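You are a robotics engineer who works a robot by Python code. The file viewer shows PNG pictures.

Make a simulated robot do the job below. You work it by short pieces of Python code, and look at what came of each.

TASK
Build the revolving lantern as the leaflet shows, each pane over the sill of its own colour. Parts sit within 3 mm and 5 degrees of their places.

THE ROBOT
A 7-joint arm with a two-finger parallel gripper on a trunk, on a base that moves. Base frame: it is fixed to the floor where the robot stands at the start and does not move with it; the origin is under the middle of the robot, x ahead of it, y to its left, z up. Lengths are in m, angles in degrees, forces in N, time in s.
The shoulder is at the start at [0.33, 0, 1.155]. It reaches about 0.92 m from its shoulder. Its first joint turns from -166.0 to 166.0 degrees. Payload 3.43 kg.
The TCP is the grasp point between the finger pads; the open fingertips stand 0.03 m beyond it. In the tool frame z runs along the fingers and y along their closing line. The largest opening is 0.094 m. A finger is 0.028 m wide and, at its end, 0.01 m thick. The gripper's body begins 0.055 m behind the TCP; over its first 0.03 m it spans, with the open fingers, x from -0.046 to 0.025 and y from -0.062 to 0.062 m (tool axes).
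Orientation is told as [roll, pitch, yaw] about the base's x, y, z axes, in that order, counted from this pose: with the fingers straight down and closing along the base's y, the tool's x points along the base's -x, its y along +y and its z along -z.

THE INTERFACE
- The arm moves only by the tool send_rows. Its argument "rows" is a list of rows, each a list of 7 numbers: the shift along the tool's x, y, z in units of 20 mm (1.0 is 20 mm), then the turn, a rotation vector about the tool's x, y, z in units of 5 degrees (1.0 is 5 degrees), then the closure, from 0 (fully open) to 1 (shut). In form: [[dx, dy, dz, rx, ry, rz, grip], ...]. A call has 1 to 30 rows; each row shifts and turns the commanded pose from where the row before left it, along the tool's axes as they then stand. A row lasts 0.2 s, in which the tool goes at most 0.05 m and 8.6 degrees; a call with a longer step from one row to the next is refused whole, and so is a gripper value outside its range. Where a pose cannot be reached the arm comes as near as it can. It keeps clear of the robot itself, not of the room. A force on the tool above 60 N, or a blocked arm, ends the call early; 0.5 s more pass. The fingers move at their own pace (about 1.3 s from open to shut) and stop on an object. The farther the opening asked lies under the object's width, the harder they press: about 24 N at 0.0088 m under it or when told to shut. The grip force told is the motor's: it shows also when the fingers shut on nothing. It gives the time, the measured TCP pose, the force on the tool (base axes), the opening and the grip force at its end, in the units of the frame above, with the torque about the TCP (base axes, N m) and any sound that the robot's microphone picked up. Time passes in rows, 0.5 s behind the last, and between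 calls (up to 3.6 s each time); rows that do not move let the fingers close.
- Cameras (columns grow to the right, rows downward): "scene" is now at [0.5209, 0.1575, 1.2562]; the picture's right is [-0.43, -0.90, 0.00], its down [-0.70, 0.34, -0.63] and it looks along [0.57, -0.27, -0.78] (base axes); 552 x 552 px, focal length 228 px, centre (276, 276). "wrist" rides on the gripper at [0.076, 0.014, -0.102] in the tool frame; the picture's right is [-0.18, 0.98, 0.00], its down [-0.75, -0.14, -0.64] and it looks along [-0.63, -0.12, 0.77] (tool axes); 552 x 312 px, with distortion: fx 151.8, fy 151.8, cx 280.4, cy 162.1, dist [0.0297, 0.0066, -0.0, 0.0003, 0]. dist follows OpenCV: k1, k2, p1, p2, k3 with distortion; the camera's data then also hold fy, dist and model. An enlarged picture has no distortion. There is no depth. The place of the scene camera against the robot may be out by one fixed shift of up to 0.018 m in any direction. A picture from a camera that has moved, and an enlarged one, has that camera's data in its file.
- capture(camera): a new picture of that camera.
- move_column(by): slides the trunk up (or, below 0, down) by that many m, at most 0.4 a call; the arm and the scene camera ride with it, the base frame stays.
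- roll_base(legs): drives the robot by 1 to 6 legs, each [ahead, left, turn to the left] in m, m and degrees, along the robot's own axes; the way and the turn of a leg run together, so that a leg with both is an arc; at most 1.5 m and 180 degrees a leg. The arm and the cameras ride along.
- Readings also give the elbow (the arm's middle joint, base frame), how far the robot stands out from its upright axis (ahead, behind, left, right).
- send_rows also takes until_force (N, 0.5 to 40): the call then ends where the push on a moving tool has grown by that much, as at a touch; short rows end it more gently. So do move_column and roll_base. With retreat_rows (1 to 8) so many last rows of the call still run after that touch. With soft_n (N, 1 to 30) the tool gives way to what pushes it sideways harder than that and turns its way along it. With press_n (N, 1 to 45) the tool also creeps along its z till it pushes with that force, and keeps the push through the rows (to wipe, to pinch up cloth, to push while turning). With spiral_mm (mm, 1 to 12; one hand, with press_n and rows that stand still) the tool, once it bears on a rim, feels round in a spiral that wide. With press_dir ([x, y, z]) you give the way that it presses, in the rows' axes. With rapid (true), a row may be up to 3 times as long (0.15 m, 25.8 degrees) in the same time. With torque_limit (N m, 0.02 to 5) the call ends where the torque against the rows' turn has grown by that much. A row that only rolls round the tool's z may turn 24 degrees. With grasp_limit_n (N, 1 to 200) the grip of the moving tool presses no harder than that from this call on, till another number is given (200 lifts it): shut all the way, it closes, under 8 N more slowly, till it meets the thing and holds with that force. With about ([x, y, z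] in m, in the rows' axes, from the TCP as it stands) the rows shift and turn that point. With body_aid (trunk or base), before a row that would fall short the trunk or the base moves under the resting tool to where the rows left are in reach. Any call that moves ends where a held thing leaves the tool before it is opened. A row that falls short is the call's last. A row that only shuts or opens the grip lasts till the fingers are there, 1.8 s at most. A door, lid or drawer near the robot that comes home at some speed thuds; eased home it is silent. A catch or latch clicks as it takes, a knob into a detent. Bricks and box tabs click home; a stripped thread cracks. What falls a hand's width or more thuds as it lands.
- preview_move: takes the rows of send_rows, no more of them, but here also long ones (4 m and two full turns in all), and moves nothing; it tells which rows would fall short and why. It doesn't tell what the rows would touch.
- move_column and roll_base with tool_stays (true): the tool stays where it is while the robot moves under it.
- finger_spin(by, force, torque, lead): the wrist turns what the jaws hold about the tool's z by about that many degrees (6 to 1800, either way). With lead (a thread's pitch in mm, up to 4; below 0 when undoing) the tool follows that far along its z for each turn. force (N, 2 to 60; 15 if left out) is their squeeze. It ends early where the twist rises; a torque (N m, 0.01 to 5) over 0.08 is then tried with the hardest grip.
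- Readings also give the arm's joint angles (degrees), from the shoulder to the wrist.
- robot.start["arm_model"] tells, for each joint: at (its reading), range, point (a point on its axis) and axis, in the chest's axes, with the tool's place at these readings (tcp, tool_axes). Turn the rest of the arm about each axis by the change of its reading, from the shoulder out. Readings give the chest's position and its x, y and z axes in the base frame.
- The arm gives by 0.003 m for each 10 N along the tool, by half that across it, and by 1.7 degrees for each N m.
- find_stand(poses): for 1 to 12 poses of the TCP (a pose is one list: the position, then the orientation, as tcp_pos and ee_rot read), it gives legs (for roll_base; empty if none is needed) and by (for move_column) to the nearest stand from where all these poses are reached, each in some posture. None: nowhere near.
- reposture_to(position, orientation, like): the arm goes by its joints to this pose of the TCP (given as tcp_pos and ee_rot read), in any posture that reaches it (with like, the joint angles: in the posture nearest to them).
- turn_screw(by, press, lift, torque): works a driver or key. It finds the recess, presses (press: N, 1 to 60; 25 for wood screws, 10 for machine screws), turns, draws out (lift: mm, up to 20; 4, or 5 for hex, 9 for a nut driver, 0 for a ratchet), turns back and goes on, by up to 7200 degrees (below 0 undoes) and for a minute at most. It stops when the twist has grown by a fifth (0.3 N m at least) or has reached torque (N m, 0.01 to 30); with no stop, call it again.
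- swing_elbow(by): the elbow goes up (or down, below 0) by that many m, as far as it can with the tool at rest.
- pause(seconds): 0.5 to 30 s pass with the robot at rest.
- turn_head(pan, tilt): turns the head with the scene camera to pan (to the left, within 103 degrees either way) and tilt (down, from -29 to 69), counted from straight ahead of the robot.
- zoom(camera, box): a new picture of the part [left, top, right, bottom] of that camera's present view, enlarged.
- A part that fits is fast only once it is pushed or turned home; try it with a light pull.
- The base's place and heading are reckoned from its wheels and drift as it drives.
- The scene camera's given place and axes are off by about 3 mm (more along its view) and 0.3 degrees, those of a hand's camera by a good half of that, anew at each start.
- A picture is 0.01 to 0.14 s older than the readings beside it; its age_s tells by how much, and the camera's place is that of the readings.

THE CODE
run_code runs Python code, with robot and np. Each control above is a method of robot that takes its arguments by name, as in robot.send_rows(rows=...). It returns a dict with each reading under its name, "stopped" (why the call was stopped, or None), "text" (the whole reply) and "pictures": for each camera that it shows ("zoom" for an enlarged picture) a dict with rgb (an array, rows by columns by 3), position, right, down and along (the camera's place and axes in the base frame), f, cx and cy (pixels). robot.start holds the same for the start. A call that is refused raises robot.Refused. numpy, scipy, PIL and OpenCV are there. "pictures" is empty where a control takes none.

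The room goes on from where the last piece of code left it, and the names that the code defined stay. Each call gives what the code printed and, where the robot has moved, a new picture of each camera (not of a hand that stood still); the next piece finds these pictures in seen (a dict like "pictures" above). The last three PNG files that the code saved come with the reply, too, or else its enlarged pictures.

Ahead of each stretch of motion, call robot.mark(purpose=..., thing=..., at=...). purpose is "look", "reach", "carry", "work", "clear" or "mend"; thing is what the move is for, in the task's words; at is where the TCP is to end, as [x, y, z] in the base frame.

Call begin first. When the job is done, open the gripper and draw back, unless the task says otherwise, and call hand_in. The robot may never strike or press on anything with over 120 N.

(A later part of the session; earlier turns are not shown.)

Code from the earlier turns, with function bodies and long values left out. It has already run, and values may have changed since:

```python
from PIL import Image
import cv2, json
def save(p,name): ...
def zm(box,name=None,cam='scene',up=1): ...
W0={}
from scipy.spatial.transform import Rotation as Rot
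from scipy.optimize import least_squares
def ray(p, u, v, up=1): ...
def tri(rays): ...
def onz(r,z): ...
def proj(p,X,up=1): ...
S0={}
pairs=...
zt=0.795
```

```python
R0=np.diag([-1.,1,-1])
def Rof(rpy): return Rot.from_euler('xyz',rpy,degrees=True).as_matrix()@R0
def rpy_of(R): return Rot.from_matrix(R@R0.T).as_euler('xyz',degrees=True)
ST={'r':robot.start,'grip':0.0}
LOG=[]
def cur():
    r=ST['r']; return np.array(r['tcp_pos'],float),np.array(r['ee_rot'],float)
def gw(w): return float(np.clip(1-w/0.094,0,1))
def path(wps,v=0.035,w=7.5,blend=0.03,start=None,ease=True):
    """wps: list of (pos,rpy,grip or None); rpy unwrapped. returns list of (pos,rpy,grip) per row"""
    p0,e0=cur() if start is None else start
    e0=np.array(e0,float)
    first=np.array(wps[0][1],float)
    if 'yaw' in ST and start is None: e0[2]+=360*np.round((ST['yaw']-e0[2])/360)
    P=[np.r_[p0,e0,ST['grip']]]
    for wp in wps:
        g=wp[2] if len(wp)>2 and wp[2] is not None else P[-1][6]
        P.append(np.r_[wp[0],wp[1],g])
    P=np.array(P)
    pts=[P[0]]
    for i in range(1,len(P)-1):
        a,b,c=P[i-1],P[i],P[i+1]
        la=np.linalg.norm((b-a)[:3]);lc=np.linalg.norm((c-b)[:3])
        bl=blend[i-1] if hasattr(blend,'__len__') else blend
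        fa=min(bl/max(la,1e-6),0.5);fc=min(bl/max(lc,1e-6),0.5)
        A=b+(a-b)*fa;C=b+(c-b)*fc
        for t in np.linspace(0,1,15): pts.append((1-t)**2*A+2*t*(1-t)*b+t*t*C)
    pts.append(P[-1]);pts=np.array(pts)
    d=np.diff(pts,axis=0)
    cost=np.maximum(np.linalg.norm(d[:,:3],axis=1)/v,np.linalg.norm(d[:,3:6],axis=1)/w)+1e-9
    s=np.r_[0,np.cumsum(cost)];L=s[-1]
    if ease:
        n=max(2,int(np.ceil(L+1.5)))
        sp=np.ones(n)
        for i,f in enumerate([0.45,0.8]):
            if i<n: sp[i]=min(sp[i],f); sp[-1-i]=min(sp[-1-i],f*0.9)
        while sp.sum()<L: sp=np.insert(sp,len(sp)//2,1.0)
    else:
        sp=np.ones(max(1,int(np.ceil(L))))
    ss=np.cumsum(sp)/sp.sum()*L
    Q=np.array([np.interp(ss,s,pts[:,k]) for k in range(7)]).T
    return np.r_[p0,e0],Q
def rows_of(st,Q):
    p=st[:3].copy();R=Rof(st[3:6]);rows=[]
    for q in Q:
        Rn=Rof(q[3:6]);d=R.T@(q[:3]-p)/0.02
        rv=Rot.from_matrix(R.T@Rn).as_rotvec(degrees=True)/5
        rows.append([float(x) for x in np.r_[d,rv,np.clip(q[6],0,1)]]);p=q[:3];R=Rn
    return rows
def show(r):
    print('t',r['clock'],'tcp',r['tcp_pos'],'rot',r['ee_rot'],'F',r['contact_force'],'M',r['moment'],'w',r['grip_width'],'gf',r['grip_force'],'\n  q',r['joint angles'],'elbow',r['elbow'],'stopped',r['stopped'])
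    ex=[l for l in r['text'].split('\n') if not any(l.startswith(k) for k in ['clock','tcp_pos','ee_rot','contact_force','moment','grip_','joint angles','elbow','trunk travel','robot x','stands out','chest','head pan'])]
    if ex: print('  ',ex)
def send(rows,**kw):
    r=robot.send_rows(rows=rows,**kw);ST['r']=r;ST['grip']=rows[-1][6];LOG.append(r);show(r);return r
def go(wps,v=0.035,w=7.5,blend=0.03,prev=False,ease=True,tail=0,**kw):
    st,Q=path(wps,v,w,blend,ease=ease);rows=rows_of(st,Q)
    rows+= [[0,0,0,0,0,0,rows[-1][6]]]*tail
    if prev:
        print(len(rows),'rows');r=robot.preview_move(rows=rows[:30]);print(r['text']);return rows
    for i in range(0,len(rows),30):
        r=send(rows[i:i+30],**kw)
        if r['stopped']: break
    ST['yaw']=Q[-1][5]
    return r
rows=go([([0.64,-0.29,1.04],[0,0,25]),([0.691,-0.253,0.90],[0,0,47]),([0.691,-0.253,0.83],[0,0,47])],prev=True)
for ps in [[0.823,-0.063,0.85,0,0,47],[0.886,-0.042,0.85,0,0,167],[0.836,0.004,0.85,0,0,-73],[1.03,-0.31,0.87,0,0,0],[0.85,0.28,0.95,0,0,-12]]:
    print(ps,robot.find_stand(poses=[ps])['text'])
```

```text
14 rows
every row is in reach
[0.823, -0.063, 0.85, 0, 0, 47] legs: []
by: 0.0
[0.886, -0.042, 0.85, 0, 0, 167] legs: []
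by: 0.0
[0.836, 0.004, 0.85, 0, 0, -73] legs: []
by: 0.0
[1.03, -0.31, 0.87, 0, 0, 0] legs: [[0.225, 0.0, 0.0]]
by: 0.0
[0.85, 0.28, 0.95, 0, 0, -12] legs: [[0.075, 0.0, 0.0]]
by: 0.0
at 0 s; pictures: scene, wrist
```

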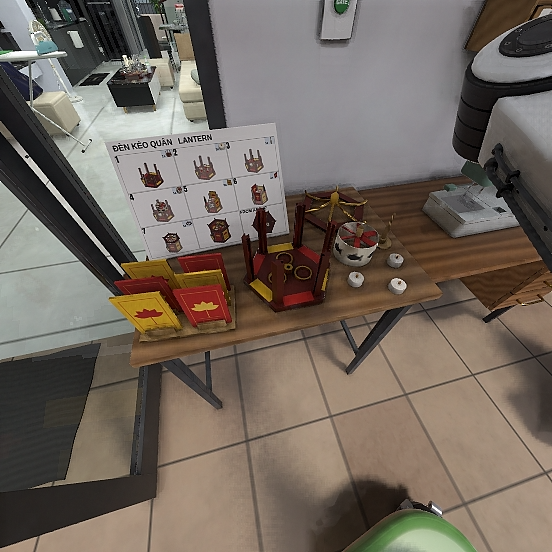

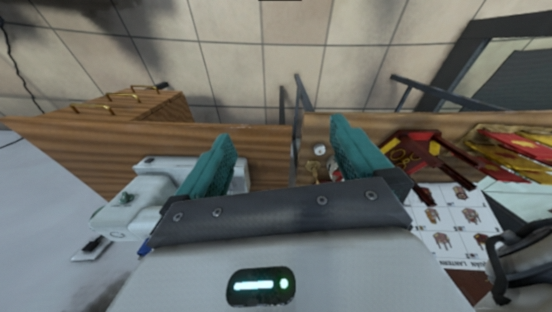

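```python
A=[[0.691,-0.253,0.83,0,0,47],[0.823,-0.063,0.85,0,0,47],[0.886,-0.042,0.85,0,0,167],[0.836,0.004,0.85,0,0,-73],[0.83,-0.336,0.87,0,0,0],[0.85,-0.033,1.06,0,0,0]]
B=[[0.79,0.18,0.94,0,0,75],[0.82,0.29,0.94,0,0,75],[0.91,0.26,0.94,0,0,75],[0.82,0.29,1.09,0,0,75],[0.79,0.18,1.09,0,0,75],[0.93,-0.05,1.09,0,0,77],[0.77,-0.015,1.09,0,0,77],[0.875,0.046,1.09,0,0,17],[0.79,-0.09,1.09,0,0,137]]
C=[[1.03,-0.31,0.87,0,0,0],[1.03,-0.31,1.05,0,0,0],[0.85,-0.033,1.06,0,0,0]]
for n,ps in [('A',A),('B',B),('C',C),('AB',A[:3]+B),('AC',A+C),('BC',B+C),('ABC',A[:1]+B+C[:2])]:
    print(n,robot.find_stand(poses=ps)['text'].replace('\n',' '))
for b in B+C: print(b,robot.find_stand(poses=[b])['text'].replace('\n',' '))
sp=robot.start['pictures']['scene']
for uv,z in [((430,508),0.3),((430,508),0.2),((222,408),0.0),((348,374),0),((440,297),0.795),((133,364),0.795)]: print(uv,onz(ray(sp,*uv),z))
```

```text
A legs: [[0.0, -0.075, 0.0]] by: 0.0
B legs: [[0.075, 0.0, 0.0]] by: 0.0
C legs: [[0.225, 0.0, 0.0]] by: 0.0
AB legs: [[0.075, 0.0, 0.0]] by: 0.0
AC legs: [[0.225, 0.0, 0.0]] by: 0.0
BC legs: [[0.225, -0.075, 0.0]] by: 0.0
ABC legs: [[0.225, -0.075, 0.0]] by: 0.0
[0.79, 0.18, 0.94, 0, 0, 75] legs: [] by: 0.0
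[0.82, 0.29, 0.94, 0, 0, 75] legs: [] by: 0.0
[0.91, 0.26, 0.94, 0, 0, 75] legs: [[0.075, 0.0, 0.0]] by: 0.0
[0.82, 0.29, 1.09, 0, 0, 75] legs: [] by: 0.1
[0.79, 0.18, 1.09, 0, 0, 75] legs: [] by: 0.0
[0.93, -0.05, 1.09, 0, 0, 77] legs: [[0.075, 0.0, 0.0]] by: 0.0
[0.77, -0.015, 1.09, 0, 0, 77] legs: [] by: 0.0
[0.875, 0.046, 1.09, 0, 0, 17] legs: [] by: 0.0
[0.79, -0.09, 1.09, 0, 0, 137] legs: [] by: 0.0
[1.03, -0.31, 0.87, 0, 0, 0] legs: [[0.225, 0.0, 0.0]] by: 0.0
[1.03, -0.31, 1.05, 0, 0, 0] legs: [[0.225, -0.075, 0.0]] by: 0.0
[0.85, -0.033, 1.06, 0, 0, 0] legs: [] by: 0.0
(430, 508) [ 0.2224 -0.2054  0.3   ]
(430, 508) [ 0.1911 -0.2433  0.2   ]
(222, 408) [0.8061 0.3102 0.    ]
(348, 374) [ 0.6722 -0.3339  0.    ]
(440, 297) [ 0.6258 -0.3318  0.795 ]
(133, 364) [0.7753 0.3502 0.795 ]
at 0 s; pictures: scene, wrist
```

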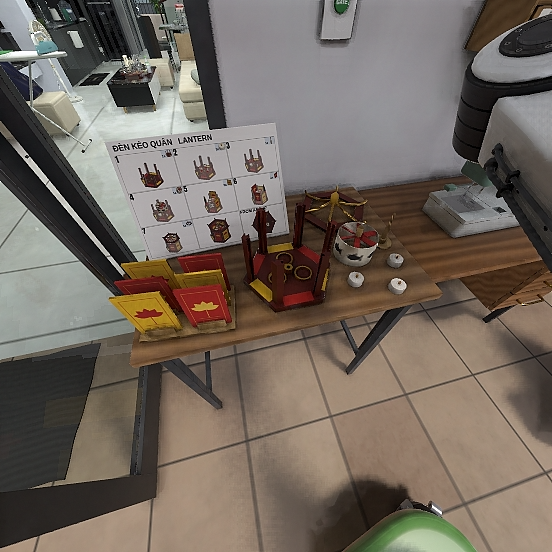

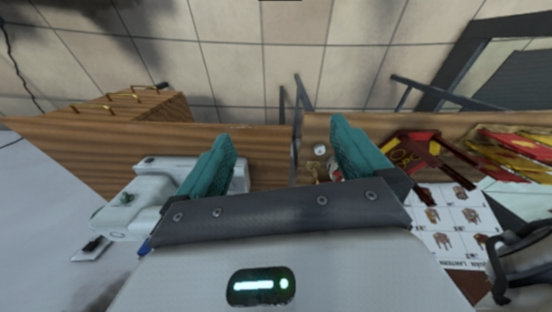

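```python
def prev_poses(poses,off=(0,0,0),verbose=True):
    p,e=cur();st=np.r_[p,e]
    Q=[];last=st.copy()
    for ps in poses:
        q=np.array(ps,float);q[:3]-=off
        n=int(np.ceil(abs(q[5]-last[5])/120+1e-6))
        for i in range(1,n+1): Q.append(np.r_[last+(q-last)*i/n,0])
        last=q
    r=robot.preview_move(rows=rows_of(st,np.array(Q)))
    return r
seqA=[[0.691,-0.253,0.95,0,0,47],[0.691,-0.253,0.83,0,0,47],[0.72,-0.2,1.0,0,0,47],[0.823,-0.063,1.0,0,0,47],[0.823,-0.063,0.85,0,0,47],[0.823,-0.063,1.0,0,0,47],[0.752,-0.174,1.0,0,0,-73],[0.752,-0.174,0.83,0,0,-73],[0.752,-0.174,1.0,0,0,-73],[0.836,0.004,1.0,0,0,-73],[0.836,0.004,0.85,0,0,-73],[0.836,0.004,1.0,0,0,-73],[0.758,-0.31,1.0,0,0,-193],[0.758,-0.31,0.83,0,0,-193],[0.758,-0.31,1.0,0,0,-193],[0.886,-0.042,1.0,0,0,-193],[0.886,-0.042,0.85,0,0,-193]]
seqB=[[0.85,-0.03,1.09,0,0,0],[0.82,0.29,1.05,0,0,-105],[0.82,0.29,0.94,0,0,-105],[0.82,0.29,1.09,0,0,-105],[0.93,-0.05,1.09,0,0,-103],[0.93,-0.05,0.95,0,0,-103],[0.93,-0.05,1.05,0,0,-103],[0.91,0.26,1.05,0,0,-105],[0.91,0.26,0.94,0,0,-105],[0.91,0.26,1.09,0,0,-105],[0.79,-0.09,1.09,0,0,-43],[0.79,-0.09,0.95,0,0,-43],[0.79,-0.09,1.05,0,0,-43],[0.79,0.18,1.05,0,0,-105],[0.79,0.18,0.94,0,0,-105],[0.79,0.18,1.09,0,0,-105],[0.82,0.046,1.09,0,0,-163]]
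seqB2=[[0.85,-0.03,1.09,0,0,0],[0.82,0.29,1.05,0,0,75],[0.82,0.29,0.94,0,0,75],[0.82,0.29,1.09,0,0,75],[0.93,-0.05,1.09,0,0,77],[0.93,-0.05,0.95,0,0,77],[0.93,-0.05,1.05,0,0,77],[0.91,0.26,1.05,0,0,75],[0.91,0.26,0.94,0,0,75],[0.91,0.26,1.09,0,0,75],[0.79,-0.09,1.09,0,0,-43],[0.79,-0.09,0.95,0,0,-43],[0.79,-0.09,1.05,0,0,-43],[0.79,0.18,1.05,0,0,75],[0.79,0.18,0.94,0,0,75],[0.79,0.18,1.09,0,0,75],[0.82,0.046,1.09,0,0,17]]
r=prev_poses(seqA,(0.1,0,0.12));print({k:v for k,v in r.items() if k!='pictures'})
for off in [(0.1,0,0),(0.1,0,0.12),(0.1,0.05,0.15),(0.18,-0.03,0.15),(0.22,-0.07,0.2)]:
    print(off)
    for n,s in [('A',seqA),('B',seqB),('B2',seqB2)]:
        try: print('  ',n,prev_poses(s,off)['text'][:400])
        except robot.Refused as e: print('  ',n,'refused',e)
```

```text
{'stopped': None, 'text': 'every row is in reach', 'every row is in reach': ''}
(0.1, 0, 0)
   A every row is in reach
   B would fall short: row 1, 2, 3, 4, 5, 8, 10, 11, 16, 17 (row 1: the arm would meet the robot's body; short by 0.004 m and 0.0 degrees; another posture of the arm reaches the last pose; with body_aid the robot looks for a place from which the rows are in reach)
   B2 would fall short: row 1, 2, 3, 4, 5, 8, 10, 11, 14, 16, 17 (row 1: the arm would meet the robot's body; short by 0.004 m and 0.0 degrees; another posture of the arm reaches the last pose; with body_aid the robot looks for a place from which the rows are in reach)
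(0.1, 0, 0.12)
   A every row is in reach
   B every row is in reach
   B2 every row is in reach
(0.1, 0.05, 0.15)
   A every row is in reach
   B every row is in reach
   B2 every row is in reach
(0.18, -0.03, 0.15)
   A would fall short: row 11 (row 11: the arm would meet the robot's body; short by 0.131 m and 0.0 degrees; another posture of the arm reaches the last pose; with body_aid the robot looks for a place from which the rows are in reach)
   B every row is in reach
   B2 every row is in reach
(0.22, -0.07, 0.2)
   A would fall short: row 11, 12, 13, 14, 18 (row 11: the arm would meet the robot's body; short by 0.146 m and 0.0 degrees; another posture of the arm reaches the last pose; with body_aid the robot looks for a place from which the rows are in reach)
   B every row is in reach
   B2 every row is in reach
at 0 s; pictures: scene, wrist
```

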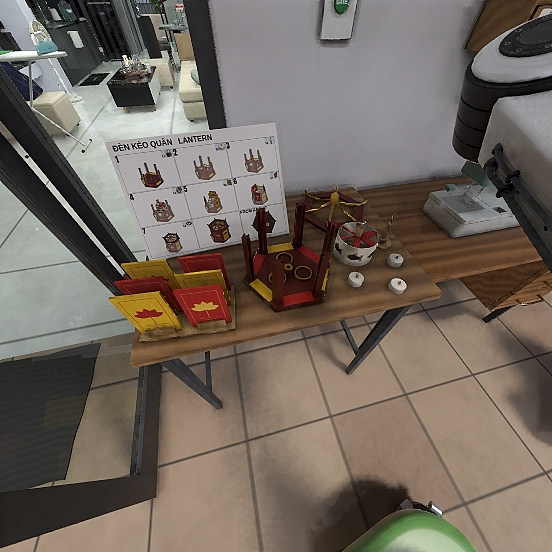

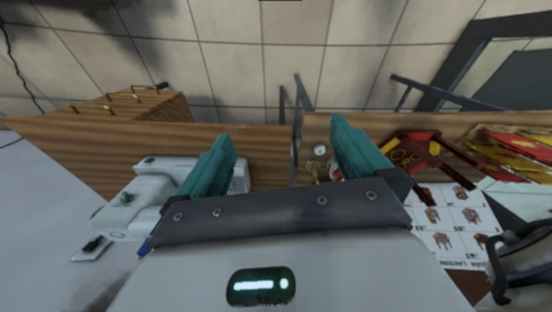

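```python
seqC=[[0.85,-0.03,1.06,0,0,0],[1.03,-0.29,1.0,0,0,-15],[1.03,-0.29,0.87,0,0,-15],[1.03,-0.29,1.05,0,0,-15],[0.85,-0.03,1.06,0,0,-15]]
for off in [(0.1,0,0.12),(0.12,-0.03,0.12),(0.14,0,0.12),(0.14,-0.04,0.12),(0.15,-0.02,0.10),(0.16,0,0.13)]:
    print(off)
    for n,s in [('A',seqA),('B',seqB),('B2',seqB2),('C',seqC)]:
        try: print('  ',n,prev_poses(s,off)['text'][:170])
        except robot.Refused as e: print('  ',n,'refused',e)
```

```text
(0.1, 0, 0.12)
   A every row is in reach
   B every row is in reach
   B2 every row is in reach
   C every row is in reach
(0.12, -0.03, 0.12)
   A every row is in reach
   B every row is in reach
   B2 every row is in reach
   C every row is in reach
(0.14, 0, 0.12)
   A every row is in reach
   B every row is in reach
   B2 every row is in reach
   C every row is in reach
(0.14, -0.04, 0.12)
   A every row is in reach
   B every row is in reach
   B2 every row is in reach
   C every row is in reach
(0.15, -0.02, 0.1)
   A every row is in reach
   B every row is in reach
   B2 every row is in reach
   C every row is in reach
(0.16, 0, 0.13)
   A every row is in reach
   B every row is in reach
   B2 every row is in reach
   C every row is in reach
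at 0 s; pictures: scene, wrist
```

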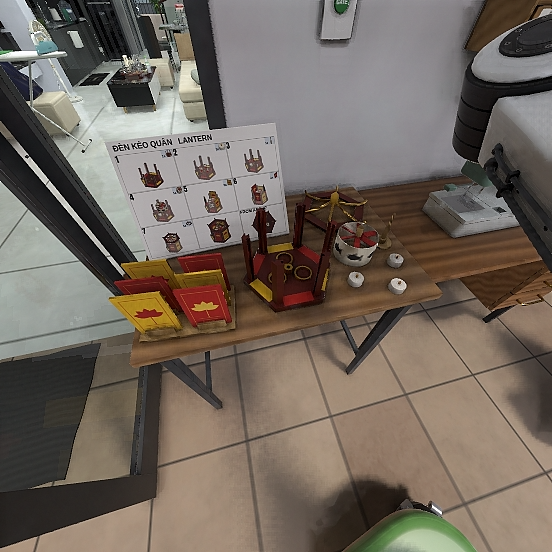

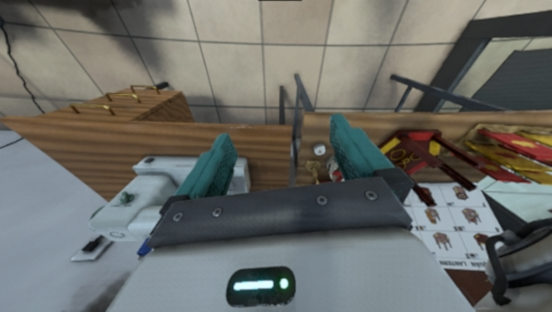

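```python
import time,os,glob
def mosaic(cam,box,k=6):
    """stitch zooms of the native box into one pinhole picture"""
    l,t,r,b=box
    tw=552/k; th=(552 if cam=='scene' else 312)/k
    nx=max(1,int(np.ceil((r-l-tw)/(tw*0.9)))+1); ny=max(1,int(np.ceil((b-t-th)/(th*0.9)))+1)
    tiles=[]
    for y in (np.linspace(t,b-th,ny) if ny>1 else [t]):
        for x in (np.linspace(l,r-tw,nx) if nx>1 else [l]):
            tiles.append(robot.zoom(camera=cam,box=[float(x),float(y),float(x+tw),float(y+th)])['pictures']['zoom'])
    f=(227.8 if cam=='scene' else 151.8)*k
    x0=min(-p['cx']/p['f'] for p in tiles);x1=max((p['rgb'].shape[1]-p['cx'])/p['f'] for p in tiles)
    y0=min(-p['cy']/p['f'] for p in tiles);y1=max((p['rgb'].shape[0]-p['cy'])/p['f'] for p in tiles)
    W=int((x1-x0)*f);H=int((y1-y0)*f);cx=-x0*f;cy=-y0*f
    acc=np.zeros((H,W,3),np.float32);ws=np.zeros((H,W),np.float32)
    for p in tiles:
        s=f/p['f'];M=np.array([[s,0,cx-s*p['cx']],[0,s,cy-s*p['cy']]])
        h,w=p['rgb'].shape[:2]
        wt=np.minimum.outer(np.minimum(np.arange(h),np.arange(h)[::-1])+0.01,np.minimum(np.arange(w),np.arange(w)[::-1])+0.01).astype(np.float32)
        wt=np.minimum(wt,20)**2
        a=cv2.warpAffine(p['rgb'].astype(np.float32),M,(W,H),flags=cv2.INTER_CUBIC,borderMode=cv2.BORDER_REPLICATE);ww=cv2.warpAffine(wt,M,(W,H))
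        acc+=a*ww[...,None];ws+=ww
    out={k_:tiles[0][k_] for k_ in ['position','right','down','along']}
    out.update(rgb=np.clip(acc/np.maximum(ws,1e-6)[...,None],0,255).astype(np.uint8),f=f,cx=cx,cy=cy,cam=cam,tcp=cur()[0],rot=cur()[1],gw=ST['r']['grip_width'])
    return out
V={}
t0=time.time()
V['s0']=mosaic('scene',[100,170,430,350]);print(time.time()-t0,V['s0']['rgb'].shape)
robot.mark(purpose='reach',thing='candle',at=[0.636,-0.416,1.14])
r=robot.roll_base(legs=[[0.13,0,0]]);ST['r']=r;show(r);print(r['robot x, y, heading'])
V['s1']=mosaic('scene',[90,200,470,430]);save(V['s1'],'a.png')
```

```text
12.256977319717407 (1079, 1979, 3)
t 1.9 tcp [0.6394, -0.4154, 1.1398] rot [0.1, 0.0, 0.0] F [0.2, -0.3, 0.1] M [0.03, 0.01, -0.02] w 0.0942 gf 0.0 
  q [20.7, 94.7, 64.5, 93.1, -96.7, -115.2, -116.4] elbow [0.7932, -0.1628, 1.2034] stopped None
[0.1322, -0.0003, 0.0]
at 2 s; pictures: scene, wrist
```

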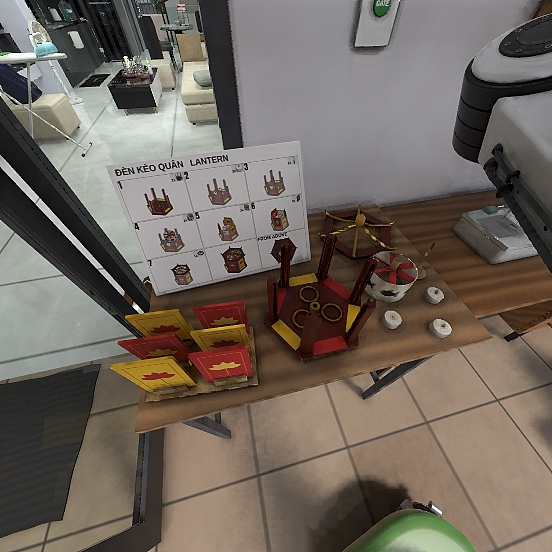

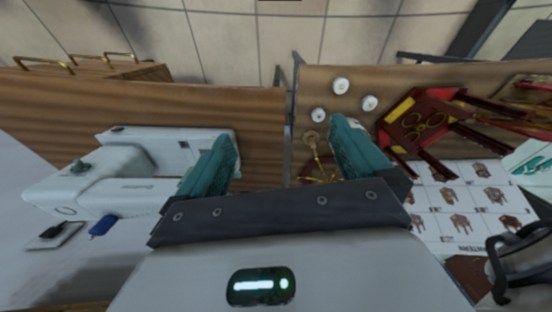

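```python
V['w1']=mosaic('wrist',[295,60,552,200],k=5)
r=robot.move_column(by=0.13,tool_stays=True);ST['r']=r;show(r);print(r['robot x, y, heading'],r['chest position'])
V['s2']=mosaic('scene',[110,240,460,440])
save(V['s1'],'a.png');save(V['s2'],'b.png');save(V['w1'],'c.png')
for k in V: print(k,V[k]['rgb'].shape,V[k]['position'],V[k]['along'])
```

```text
t 4.4 tcp [0.6394, -0.416, 1.141] rot [0.0, 0.0, 0.0] F [-0.4, -0.2, 0.2] M [-0.02, 0.0, -0.01] w 0.0942 gf 0.1 
  q [17.5, 83.1, 73.6, 100.7, -86.1, -107.4, -116.6] elbow [0.803, -0.1444, 1.2482] stopped None
[0.1317, -0.0003, 0.0] [0.4628, -0.0006, 1.2827]
s0 (1079, 1979, 3) [0.5209 0.1575 1.2562] [ 0.5652 -0.2695 -0.7797]
s1 (1379, 2279, 3) [0.6539 0.1572 1.2561] [ 0.5651 -0.2696 -0.7797]
w1 (692, 1187, 3) [ 0.5629 -0.401   1.241 ] [ 0.6313 -0.1163 -0.7668]
s2 (1199, 2099, 3) [0.6532 0.1572 1.3843] [ 0.5652 -0.2696 -0.7797]
at 4 s; pictures: scene, wrist, c.png
```

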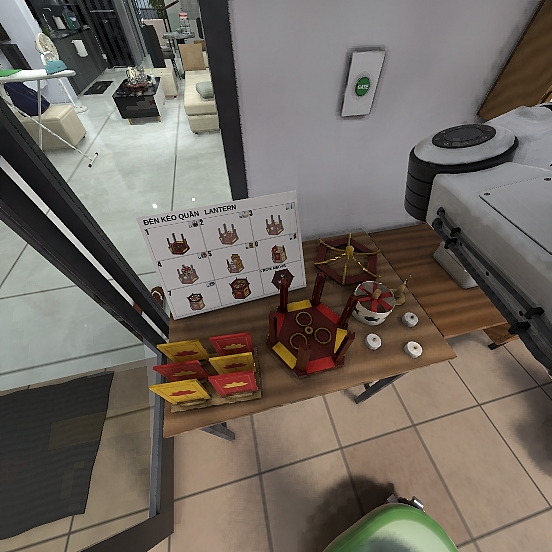

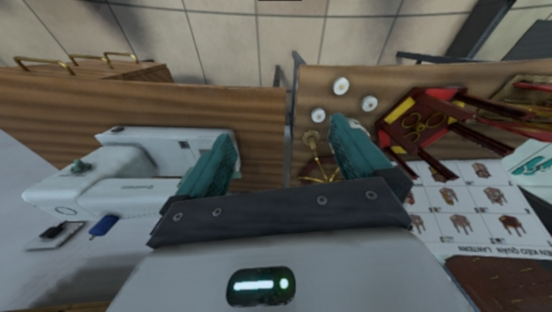

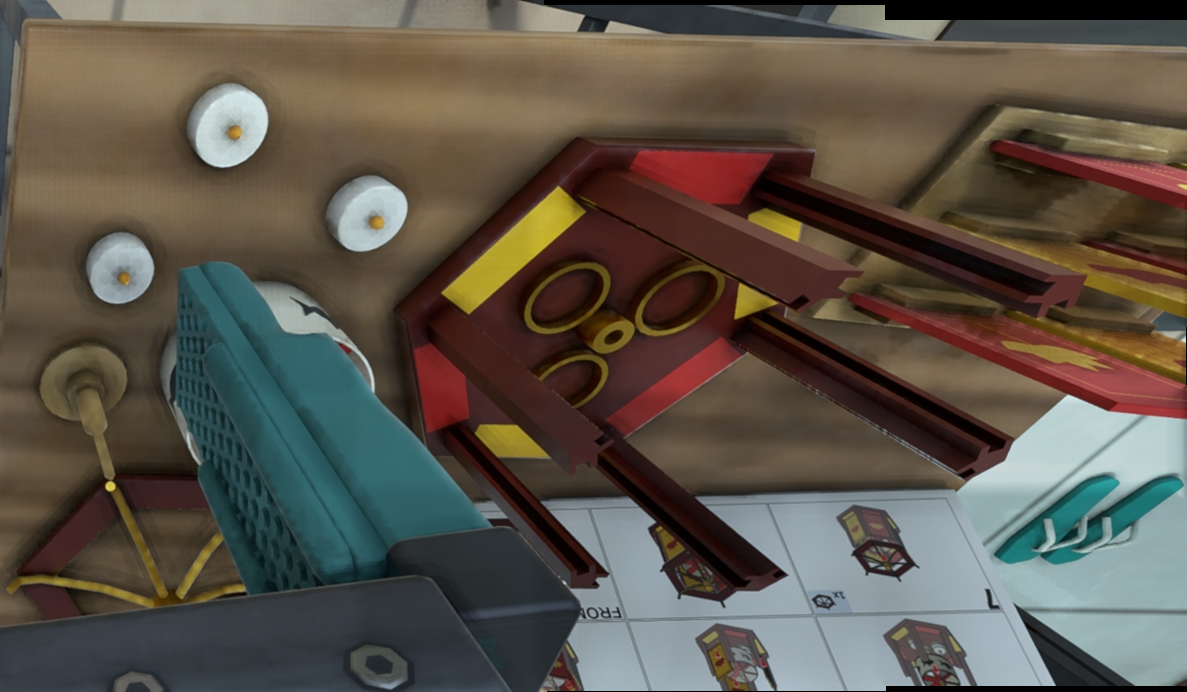

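```python
def crop(p,X=None,half=0.12,size=1000,box=None):
    if box is None:
        uv=proj(p,X)[0];d=(np.array(X)-p['position'])@p['along'];h=half*p['f']/d
        box=[uv[0]-h,uv[1]-h,uv[0]+h,uv[1]+h]
    s=size/(box[2]-box[0]);H=int(round((box[3]-box[1])*s))
    M=np.array([[s,0,-box[0]*s],[0,s,-box[1]*s]])
    q=dict(p);q['rgb']=cv2.warpAffine(p['rgb'],M,(size,H),flags=cv2.INTER_CUBIC)
    q['f']=p['f']*s;q['cx']=(p['cx']-box[0])*s;q['cy']=(p['cy']-box[1])*s
    return q
def bright(p,g=0.7):
    q=dict(p);q['rgb']=(255*(p['rgb']/255.)**g).astype(np.uint8);return q
C={}
for k,n in zip(['s0','s1','s2'],'abc'):
    C[k]=crop(V[k],[0.848,-0.033,0.86],0.14,1100);save(bright(C[k]),n+'.png')
```

```text
at 4 s; pictures: a.png, b.png, c.png
```

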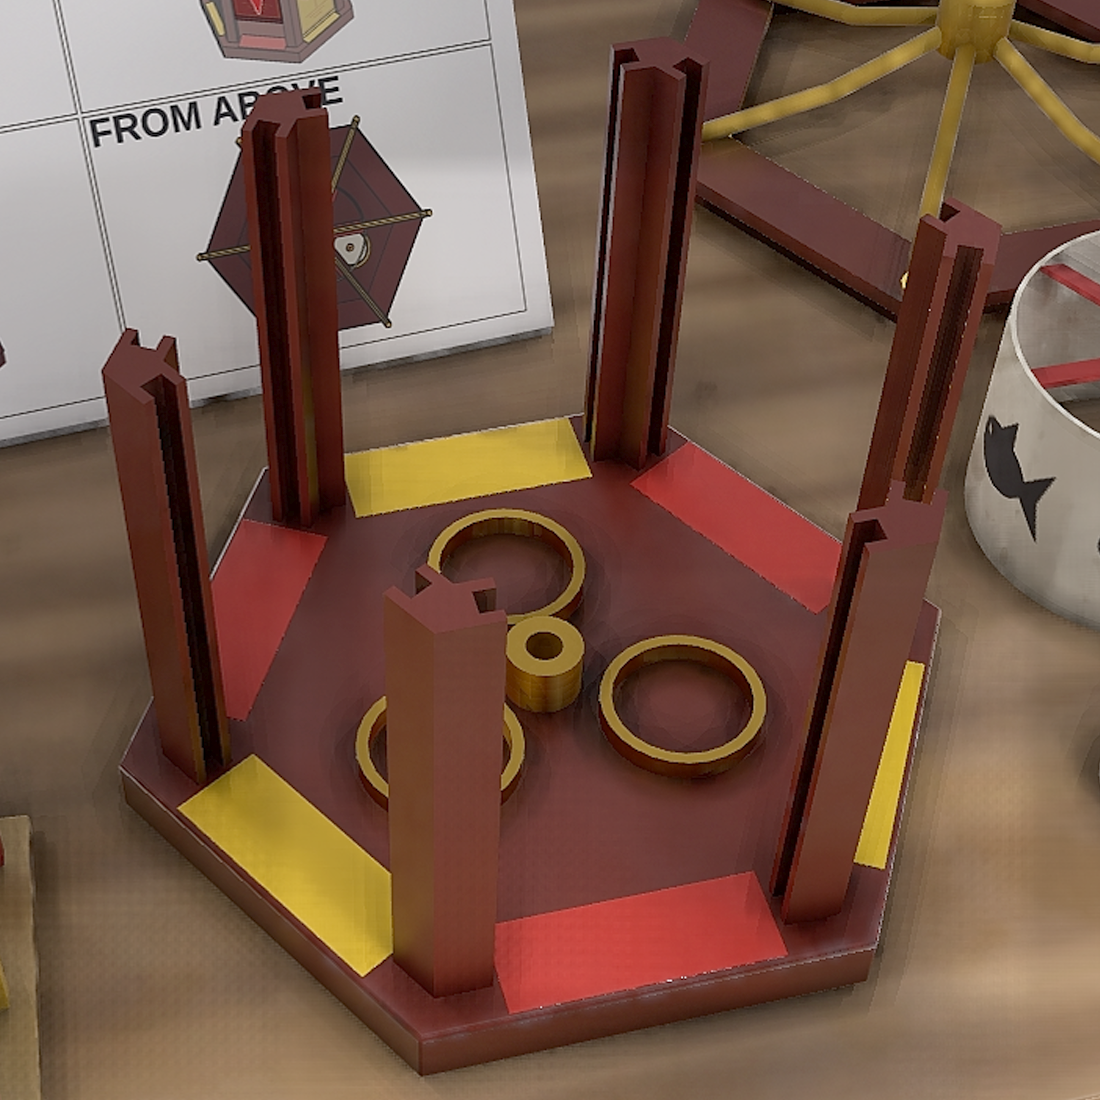

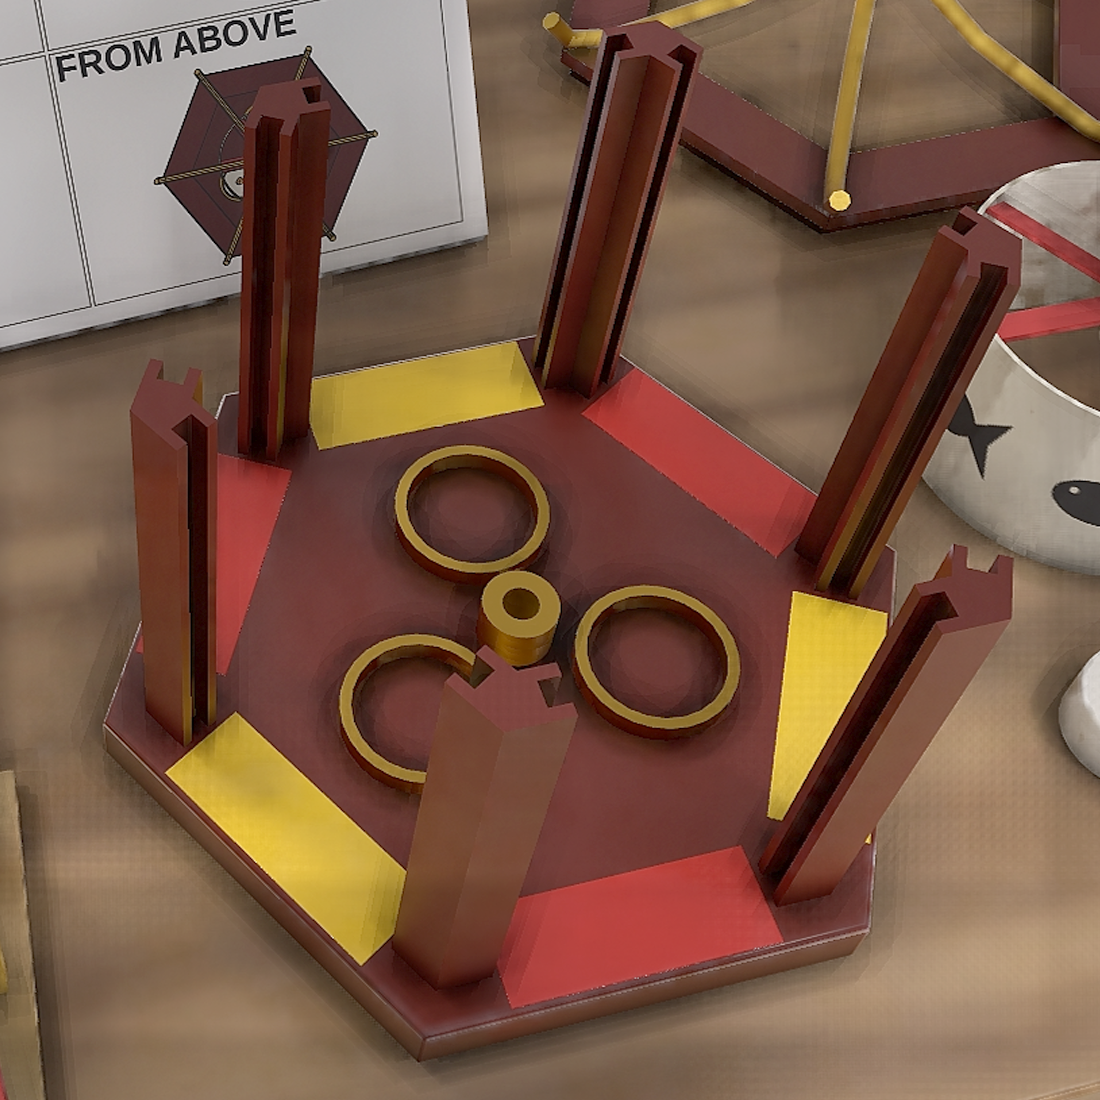

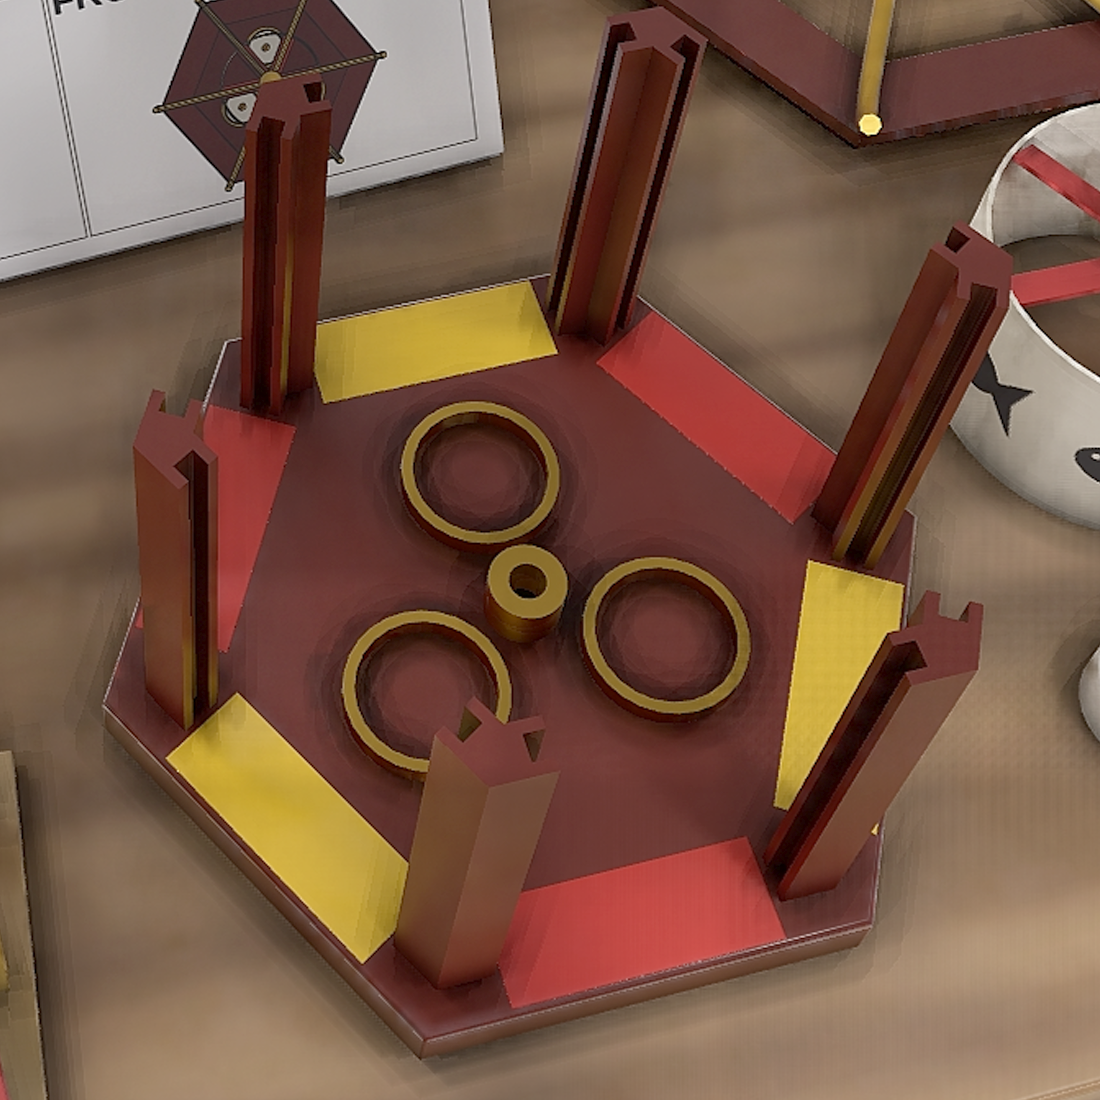

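```python
T30=np.tan(np.radians(30))
LP=dict(cx=0.848,cy=-0.033,z0=0.807,th=-12.,si=0.072,so=0.098,sw=0.036,po=0.09,H=0.135,rr=0.039,rh=0.006,sh=0.016)
def side(L,k,n,t,z):
    a=np.radians(L['th']+60*k);return np.array([L['cx']+n*np.cos(a)-t*np.sin(a),L['cy']+n*np.sin(a)+t*np.cos(a),L['z0']+z])
def feat(L,name):
    ty,k=name[:-1],int(name[-1])
    if ty in('i+','i-','o+','o-'): return side(L,k,L['si'] if ty[0]=='i' else L['so'],L['sw']*(1 if ty[1]=='+' else -1),0)
    if ty=='post': return side(L,k,L['po'],L['po']*T30,L['H'])
    if ty=='ring': return side(L,k,L['rr'],0,L['rh'])
    if ty=='sock': return side(L,0,0,0,L['sh'])
OB=[] # (viewkey, featname, normalized x,y, sigma in rad)
def addobs(vk,p,d,sig=1.5):
    for n,(u,v) in d.items(): OB.append((vk,n,(u-p['cx'])/p['f'],(v-p['cy'])/p['f'],sig/p['f']))
addobs('s0',C['s0'],{'i+0':(357,516),'i-0':(591,476),'o-0':(567,419),'i+5':(632,484),'o+5':(691,443),'i-5':(818,613),'i-1':(327,535),'i+1':(243,719),'i-2':(253,756),'o-2':(178,805),'o+2':(366,976),'o-3':(511,1011),'o+3':(786,954),'i+3':(753,872),'o-4':(884,868),'o+4':(923,663),'post2':(437,632),'post1':(103,372),'ring4':(683,697),'ring0':(507,567),'sock0':(545,646)})
addobs('s1',C['s1'],{'i+0':(319,449),'i-0':(544,404),'o-0':(516,341),'i+5':(583,412),'o+5':(636,369),'i-5':(777,556),'i-1':(291,470),'i+1':(223,674),'i-2':(236,713),'o-2':(166,770),'o+2':(361,964),'o-3':(513,1007),'o+3':(782,940),'i+3':(741,846),'i+4':(793,592),'i-4':(768,818),'o+4':(888,611),'post2':(502,731),'post1':(132,413),'post3':(1012,617),'ring4':(657,656),'ring0':(472,509),'sock0':(521,604)})
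addobs('s2',C['s2'],{'i+0':(324,403),'i-0':(557,351),'o-0':(529,281),'i+5':(598,360),'o+5':(652,312),'i-5':(794,523),'i-1':(295,427),'i+1':(227,651),'i-2':(239,693),'o-2':(167,757),'o+2':(363,963),'o-3':(512,1006),'o+3':(785,938),'i+3':(745,837),'i+4':(808,561),'i-4':(775,806),'o+4':(904,583),'post2':(488,786),'post1':(134,443),'post3':(978,670),'ring4':(666,635),'ring0':(480,473),'ring2':(427,690),'sock0':(527,581)})
addobs('w1',V['w1'],{'o-4':(559,186),'o+4':(443,293),'i-4':(586,210),'i+4':(472,314),'o-3':(772,154),'i-3':(738,204),'ring4':(567,298),'ring2':(681,300),'sock0':(614,337)},1.0)
CAL={'scene':np.zeros(6),'wrist':np.zeros(6)};VD={}
FREE={}  # free 3D points
def campose(vk,cal=None,vd=None):
    p=V[vk];cal=CAL[p['cam']] if cal is None else cal;vd=VD.get(vk,np.zeros(6)) if vd is None else vd
    Rc=np.array([p['right'],p['down'],p['along']]).T
    U,_,Vt=np.linalg.svd(Rc);Rc=U@Vt
    o=p['position']+Rc@cal[:3]+vd[:3]
    Rc=Rot.from_rotvec(vd[3:]).as_matrix()@Rc@Rot.from_rotvec(cal[3:]).as_matrix()
    return o,Rc
def fixed(vk):
    o,Rc=campose(vk);q=dict(V[vk]);q.update(position=o,right=Rc[:,0],down=Rc[:,1],along=Rc[:,2]);return q
def BA(verbose=True):
    keys=list(LP);vks=sorted({o[0] for o in OB});fk=list(FREE)
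    x0=np.r_[[LP[k] for k in keys],CAL['scene'],CAL['wrist'],np.concatenate([VD.get(v,np.zeros(6)) for v in vks]),np.array([FREE[k] for k in fk]).ravel()]
    n=len(keys)
    def un(x):
        L=dict(zip(keys,x[:n]));cal={'scene':x[n:n+6],'wrist':x[n+6:n+12]}
        vd={v:x[n+12+6*i:n+18+6*i] for i,v in enumerate(vks)};m=n+12+6*len(vks)
        return L,cal,vd,{k:x[m+3*i:m+3*i+3] for i,k in enumerate(fk)}
    def res(x):
        L,cal,vd,fr=un(x);r=[]
        cp={v:campose(v,cal[V[v]['cam']],vd[v]) for v in vks}
        for vk,nm,a,b,s in OB:
            o,Rc=cp[vk];X=Rc.T@((fr[nm] if nm in fr else feat(L,nm))-o);r+=[(X[0]/X[2]-a)/s,(X[1]/X[2]-b)/s]
        r+=list(cal['scene']/np.r_[[0.01]*3,[0.005]*3])+list(cal['wrist']/np.r_[[0.002]*3,[0.003]*3])
        for v in vks: r+=list(vd[v]/(np.r_[0.004,0.004,0.0004,0.0007,0.0007,0.005] if v=='s0' else np.r_[[0.0004]*3,[0.0007]*3]))
        return np.array(r)
    s=least_squares(res,x0,loss='soft_l1',f_scale=2,x_scale='jac')
    L,cal,vd,fr=un(s.x);LP.update(L);CAL.update(cal);VD.update(vd);FREE.update(fr)
    sd=np.sqrt(np.diag(np.linalg.pinv(s.jac.T@s.jac)))
    if verbose:
        print({k:(round(float(LP[k]),4),round(float(sd[i]),4)) for i,k in enumerate(keys)});print('cal',CAL,sd[n:n+12])
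        rr=res(s.x)[:2*len(OB)].reshape(-1,2)
        for v in vks: print(v,VD[v],'rms',np.sqrt(np.mean([r@r for r,o in zip(rr,OB) if o[0]==v])).round(2))
        print('bad',[(o[0],o[1],r.round(1)) for r,o in zip(rr,OB) if np.hypot(*r)>3])
        for k in fk: print(k,FREE[k])
BA()
for k,n in zip(['s1','s2'],'ab'):
    C[k+'r']=crop(V[k],[0.80,-0.26,0.83],0.15,1100);save(C[k+'r'],n+'.png')
```

```text
{'cx': (0.859, 0.0034), 'cy': (-0.0267, 0.0034), 'z0': (0.7985, 0.0041), 'th': (-11.7919, 0.2042), 'si': (0.0763, 0.0005), 'so': (0.1027, 0.0007), 'sw': (0.0369, 0.0002), 'po': (0.0939, 0.0006), 'H': (0.1393, 0.0011), 'rr': (0.04, 0.0003), 'rh': (0.0061, 0.0003), 'sh': (0.0155, 0.0004)}
cal {'scene': array([-0.0097,  0.0026, -0.0111, -0.0009, -0.0043, -0.0024]), 'wrist': array([-0.0004,  0.    ,  0.0003,  0.002 , -0.0017,  0.0011])} [0.0043 0.003  0.0032 0.0017 0.0024 0.0029 0.002  0.002  0.002  0.003  0.0029 0.0027]
s0 [ 0.0027 -0.0007  0.0001 -0.0002 -0.0001 -0.0026] rms 1.03
s1 [ 0.     -0.     -0.      0.0002 -0.     -0.0001] rms 0.98
s2 [-0.0001  0.     -0.0001  0.0001  0.0001  0.0002] rms 0.9
w1 [ 0.     -0.     -0.     -0.      0.0001 -0.0001] rms 1.24
bad []
at 4 s; pictures: a.png, b.png
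```

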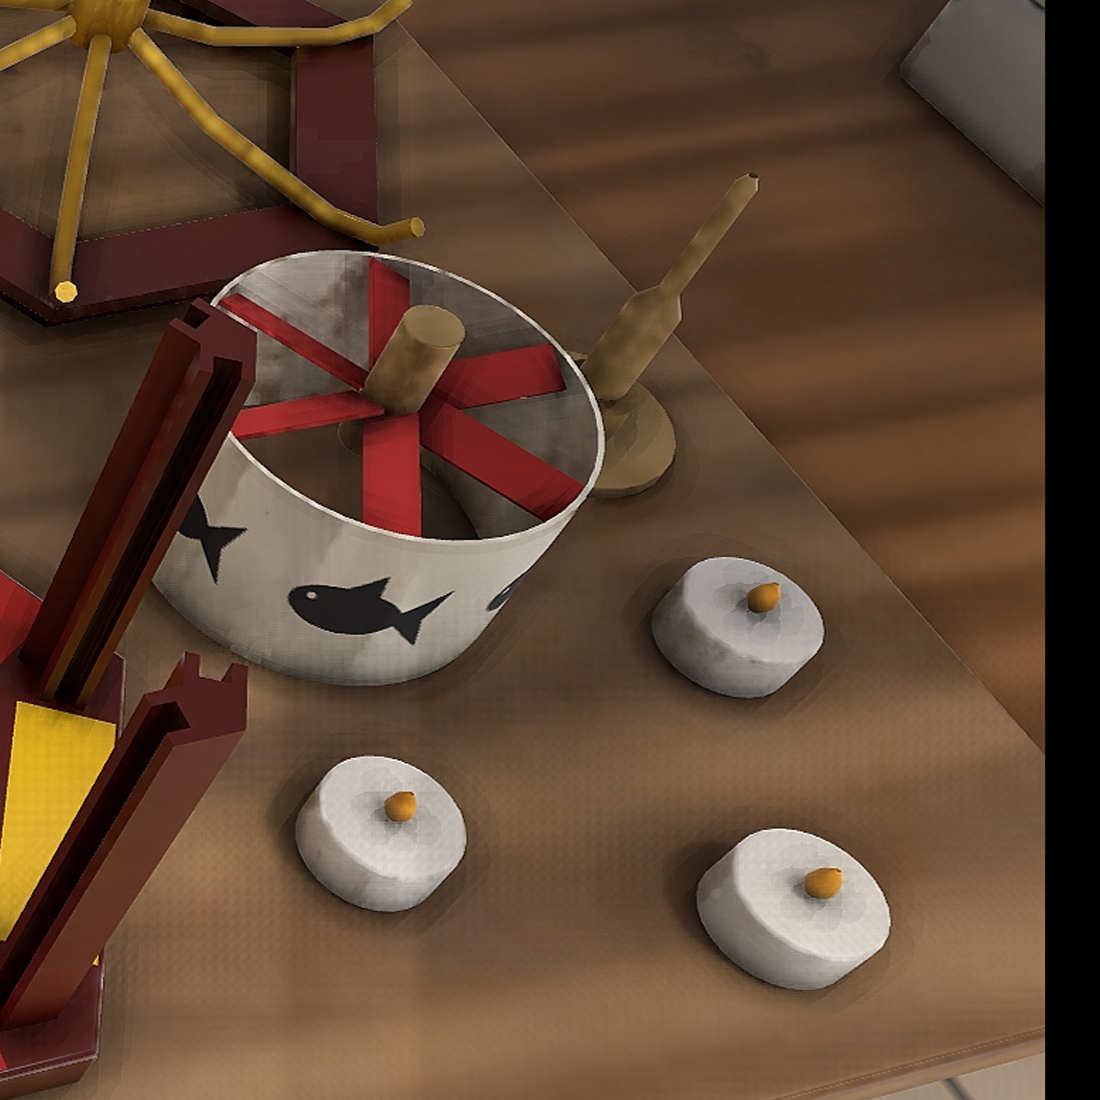

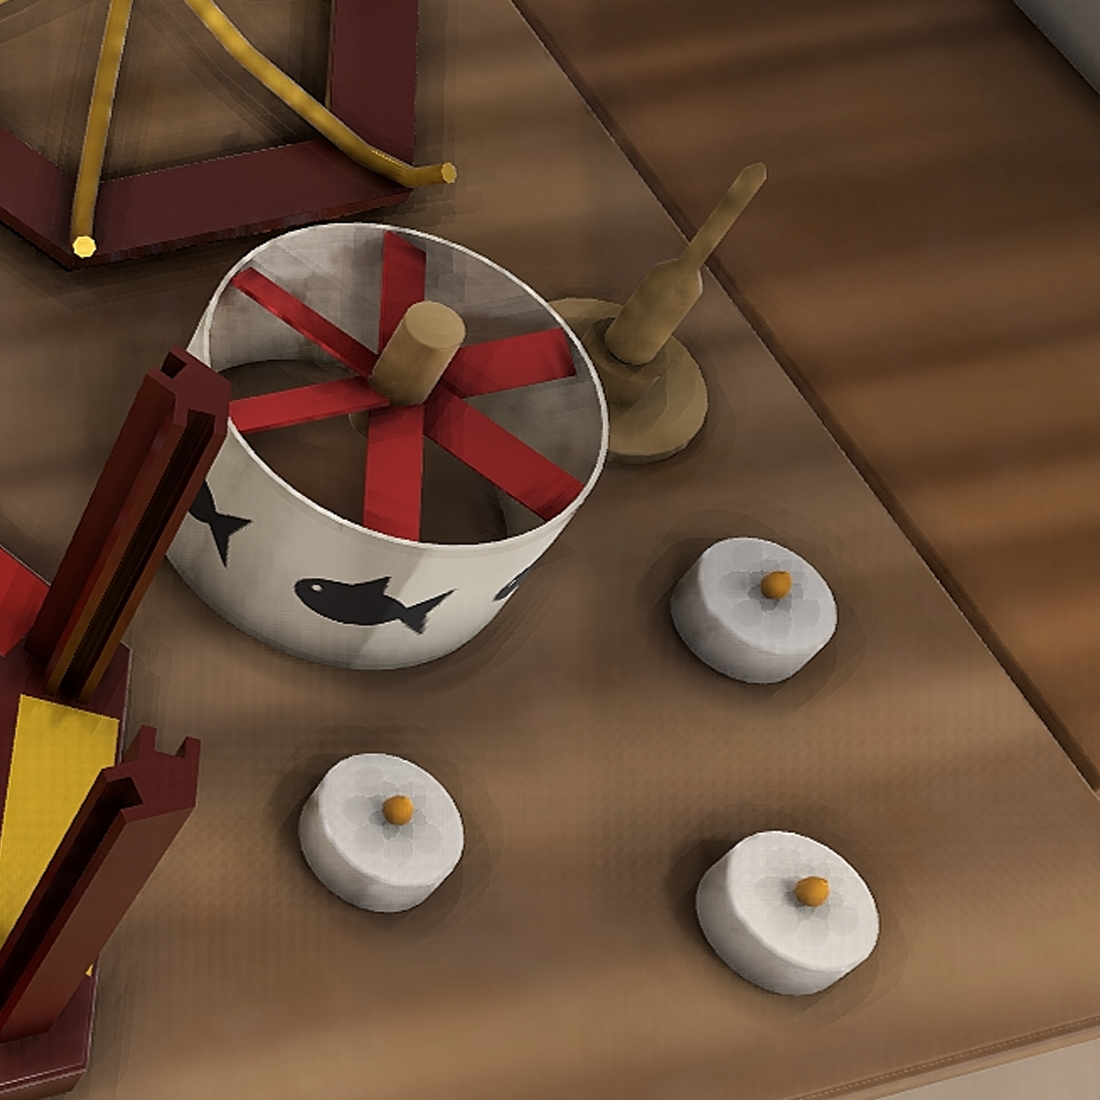

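```python
addobs('s1',C['s1r'],{'fA':(400,806),'fB':(823,883),'fC':(764,597),'sptip':(754,177),'hub':(434,326),'rt1':(66,291),'rt2':(418,227)})
addobs('s2',C['s2r'],{'fA':(398,810),'fB':(812,891),'fC':(776,585),'sptip':(761,168),'hub':(435,324),'rt1':(84,245),'rt2':(449,173)})
addobs('w1',V['w1'],{'fA':(377,222),'fB':(235,132),'fC':(124,278),'rt2':(110,486)},1.0)
def initfree():
    for n in {o[1] for o in OB}:
        if n in FREE: continue
        try:
            if feat(LP,n) is not None: continue
        except Exception: pass
        rs=[]
        for vk,nm,a,b,s in OB:
            if nm==n:
                o,Rc=campose(vk);d=Rc@np.array([a,b,1]);rs.append((o,d/np.linalg.norm(d)))
        FREE[n]=tri(rs)[0]
initfree();BA()
```

```text
{'cx': (0.8574, 0.0031), 'cy': (-0.0275, 0.0032), 'z0': (0.8001, 0.0036), 'th': (-11.8845, 0.1724), 'si': (0.0762, 0.0005), 'so': (0.1026, 0.0006), 'sw': (0.0368, 0.0002), 'po': (0.0938, 0.0006), 'H': (0.1392, 0.001), 'rr': (0.04, 0.0003), 'rh': (0.0061, 0.0003), 'sh': (0.0155, 0.0004)}
cal {'scene': array([-0.0087,  0.0023, -0.0123, -0.001 , -0.0033, -0.0011]), 'wrist': array([-0.0004,  0.    ,  0.0004,  0.003 , -0.0008,  0.0011])} [0.0039 0.003  0.0028 0.0016 0.0021 0.0024 0.002  0.002  0.002  0.0031 0.0027 0.0025]
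s0 [ 0.0029 -0.0005  0.0001 -0.0002 -0.0001 -0.0026] rms 1.03
s1 [ 0.     -0.0001 -0.      0.0002 -0.     -0.0001] rms 0.86
s2 [-0.0001  0.0001 -0.      0.      0.0001  0.0002] rms 0.81
w1 [ 0.     -0.     -0.      0.      0.0001 -0.0001] rms 1.09
bad []
rt2 [ 0.9244 -0.3364  0.8087]
fB [ 0.698  -0.2615  0.8038]
hub [ 0.8537 -0.2399  0.8742]
fA [ 0.7619 -0.1784  0.8041]
sptip [ 0.8499 -0.3456  0.8901]
fC [ 0.7688 -0.3216  0.804 ]
rt1 [ 0.9512 -0.2122  0.8085]
at 4 s; pictures: none, as the robot has not moved
```

```python
robot.mark(purpose='reach',thing='candle',at=[0.698,-0.2615,0.82])
r=go([([0.692,-0.275,0.95],[0,0,48],gw(0.062))])
```

```text
t 7.1 tcp [0.6932, -0.2722, 0.949] rot [0.1, 0.0, 48.2] F [-0.5, 0.8, -0.1] M [0.04, 0.0, -0.01] w 0.0666 gf 0.1 
  q [-11.8, 71.5, 98.4, 116.7, -69.9, -91.1, -154.1] elbow [0.8109, 0.0334, 1.1631] stopped None
   ["joints allow a turn about the tool's z of: [330.0, -30.0]"]
at 7 s; pictures: scene, wrist
```

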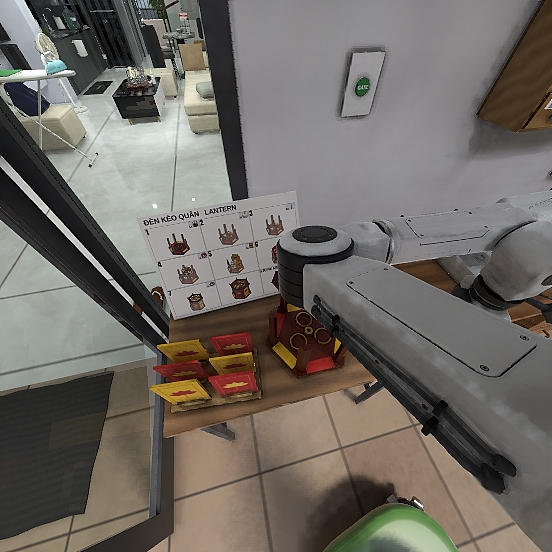

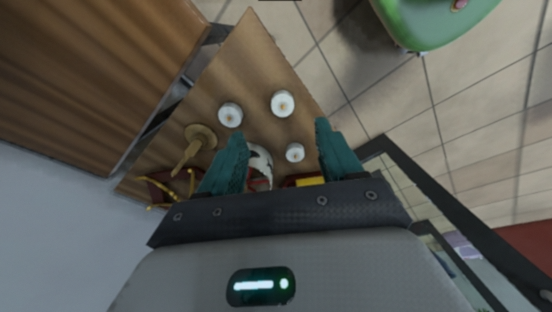

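```python
def now():
    r=robot.capture(camera='wrist');return r
r=now();print(r['text']);print(r['pictures']['wrist']['position'])
V['w2']=mosaic('wrist',[150,70,370,215],k=5);save(V['w2'],'a.png')
```

```text
taken
[ 0.633  -0.3192  1.0498]
at 7 s; pictures: a.png
```

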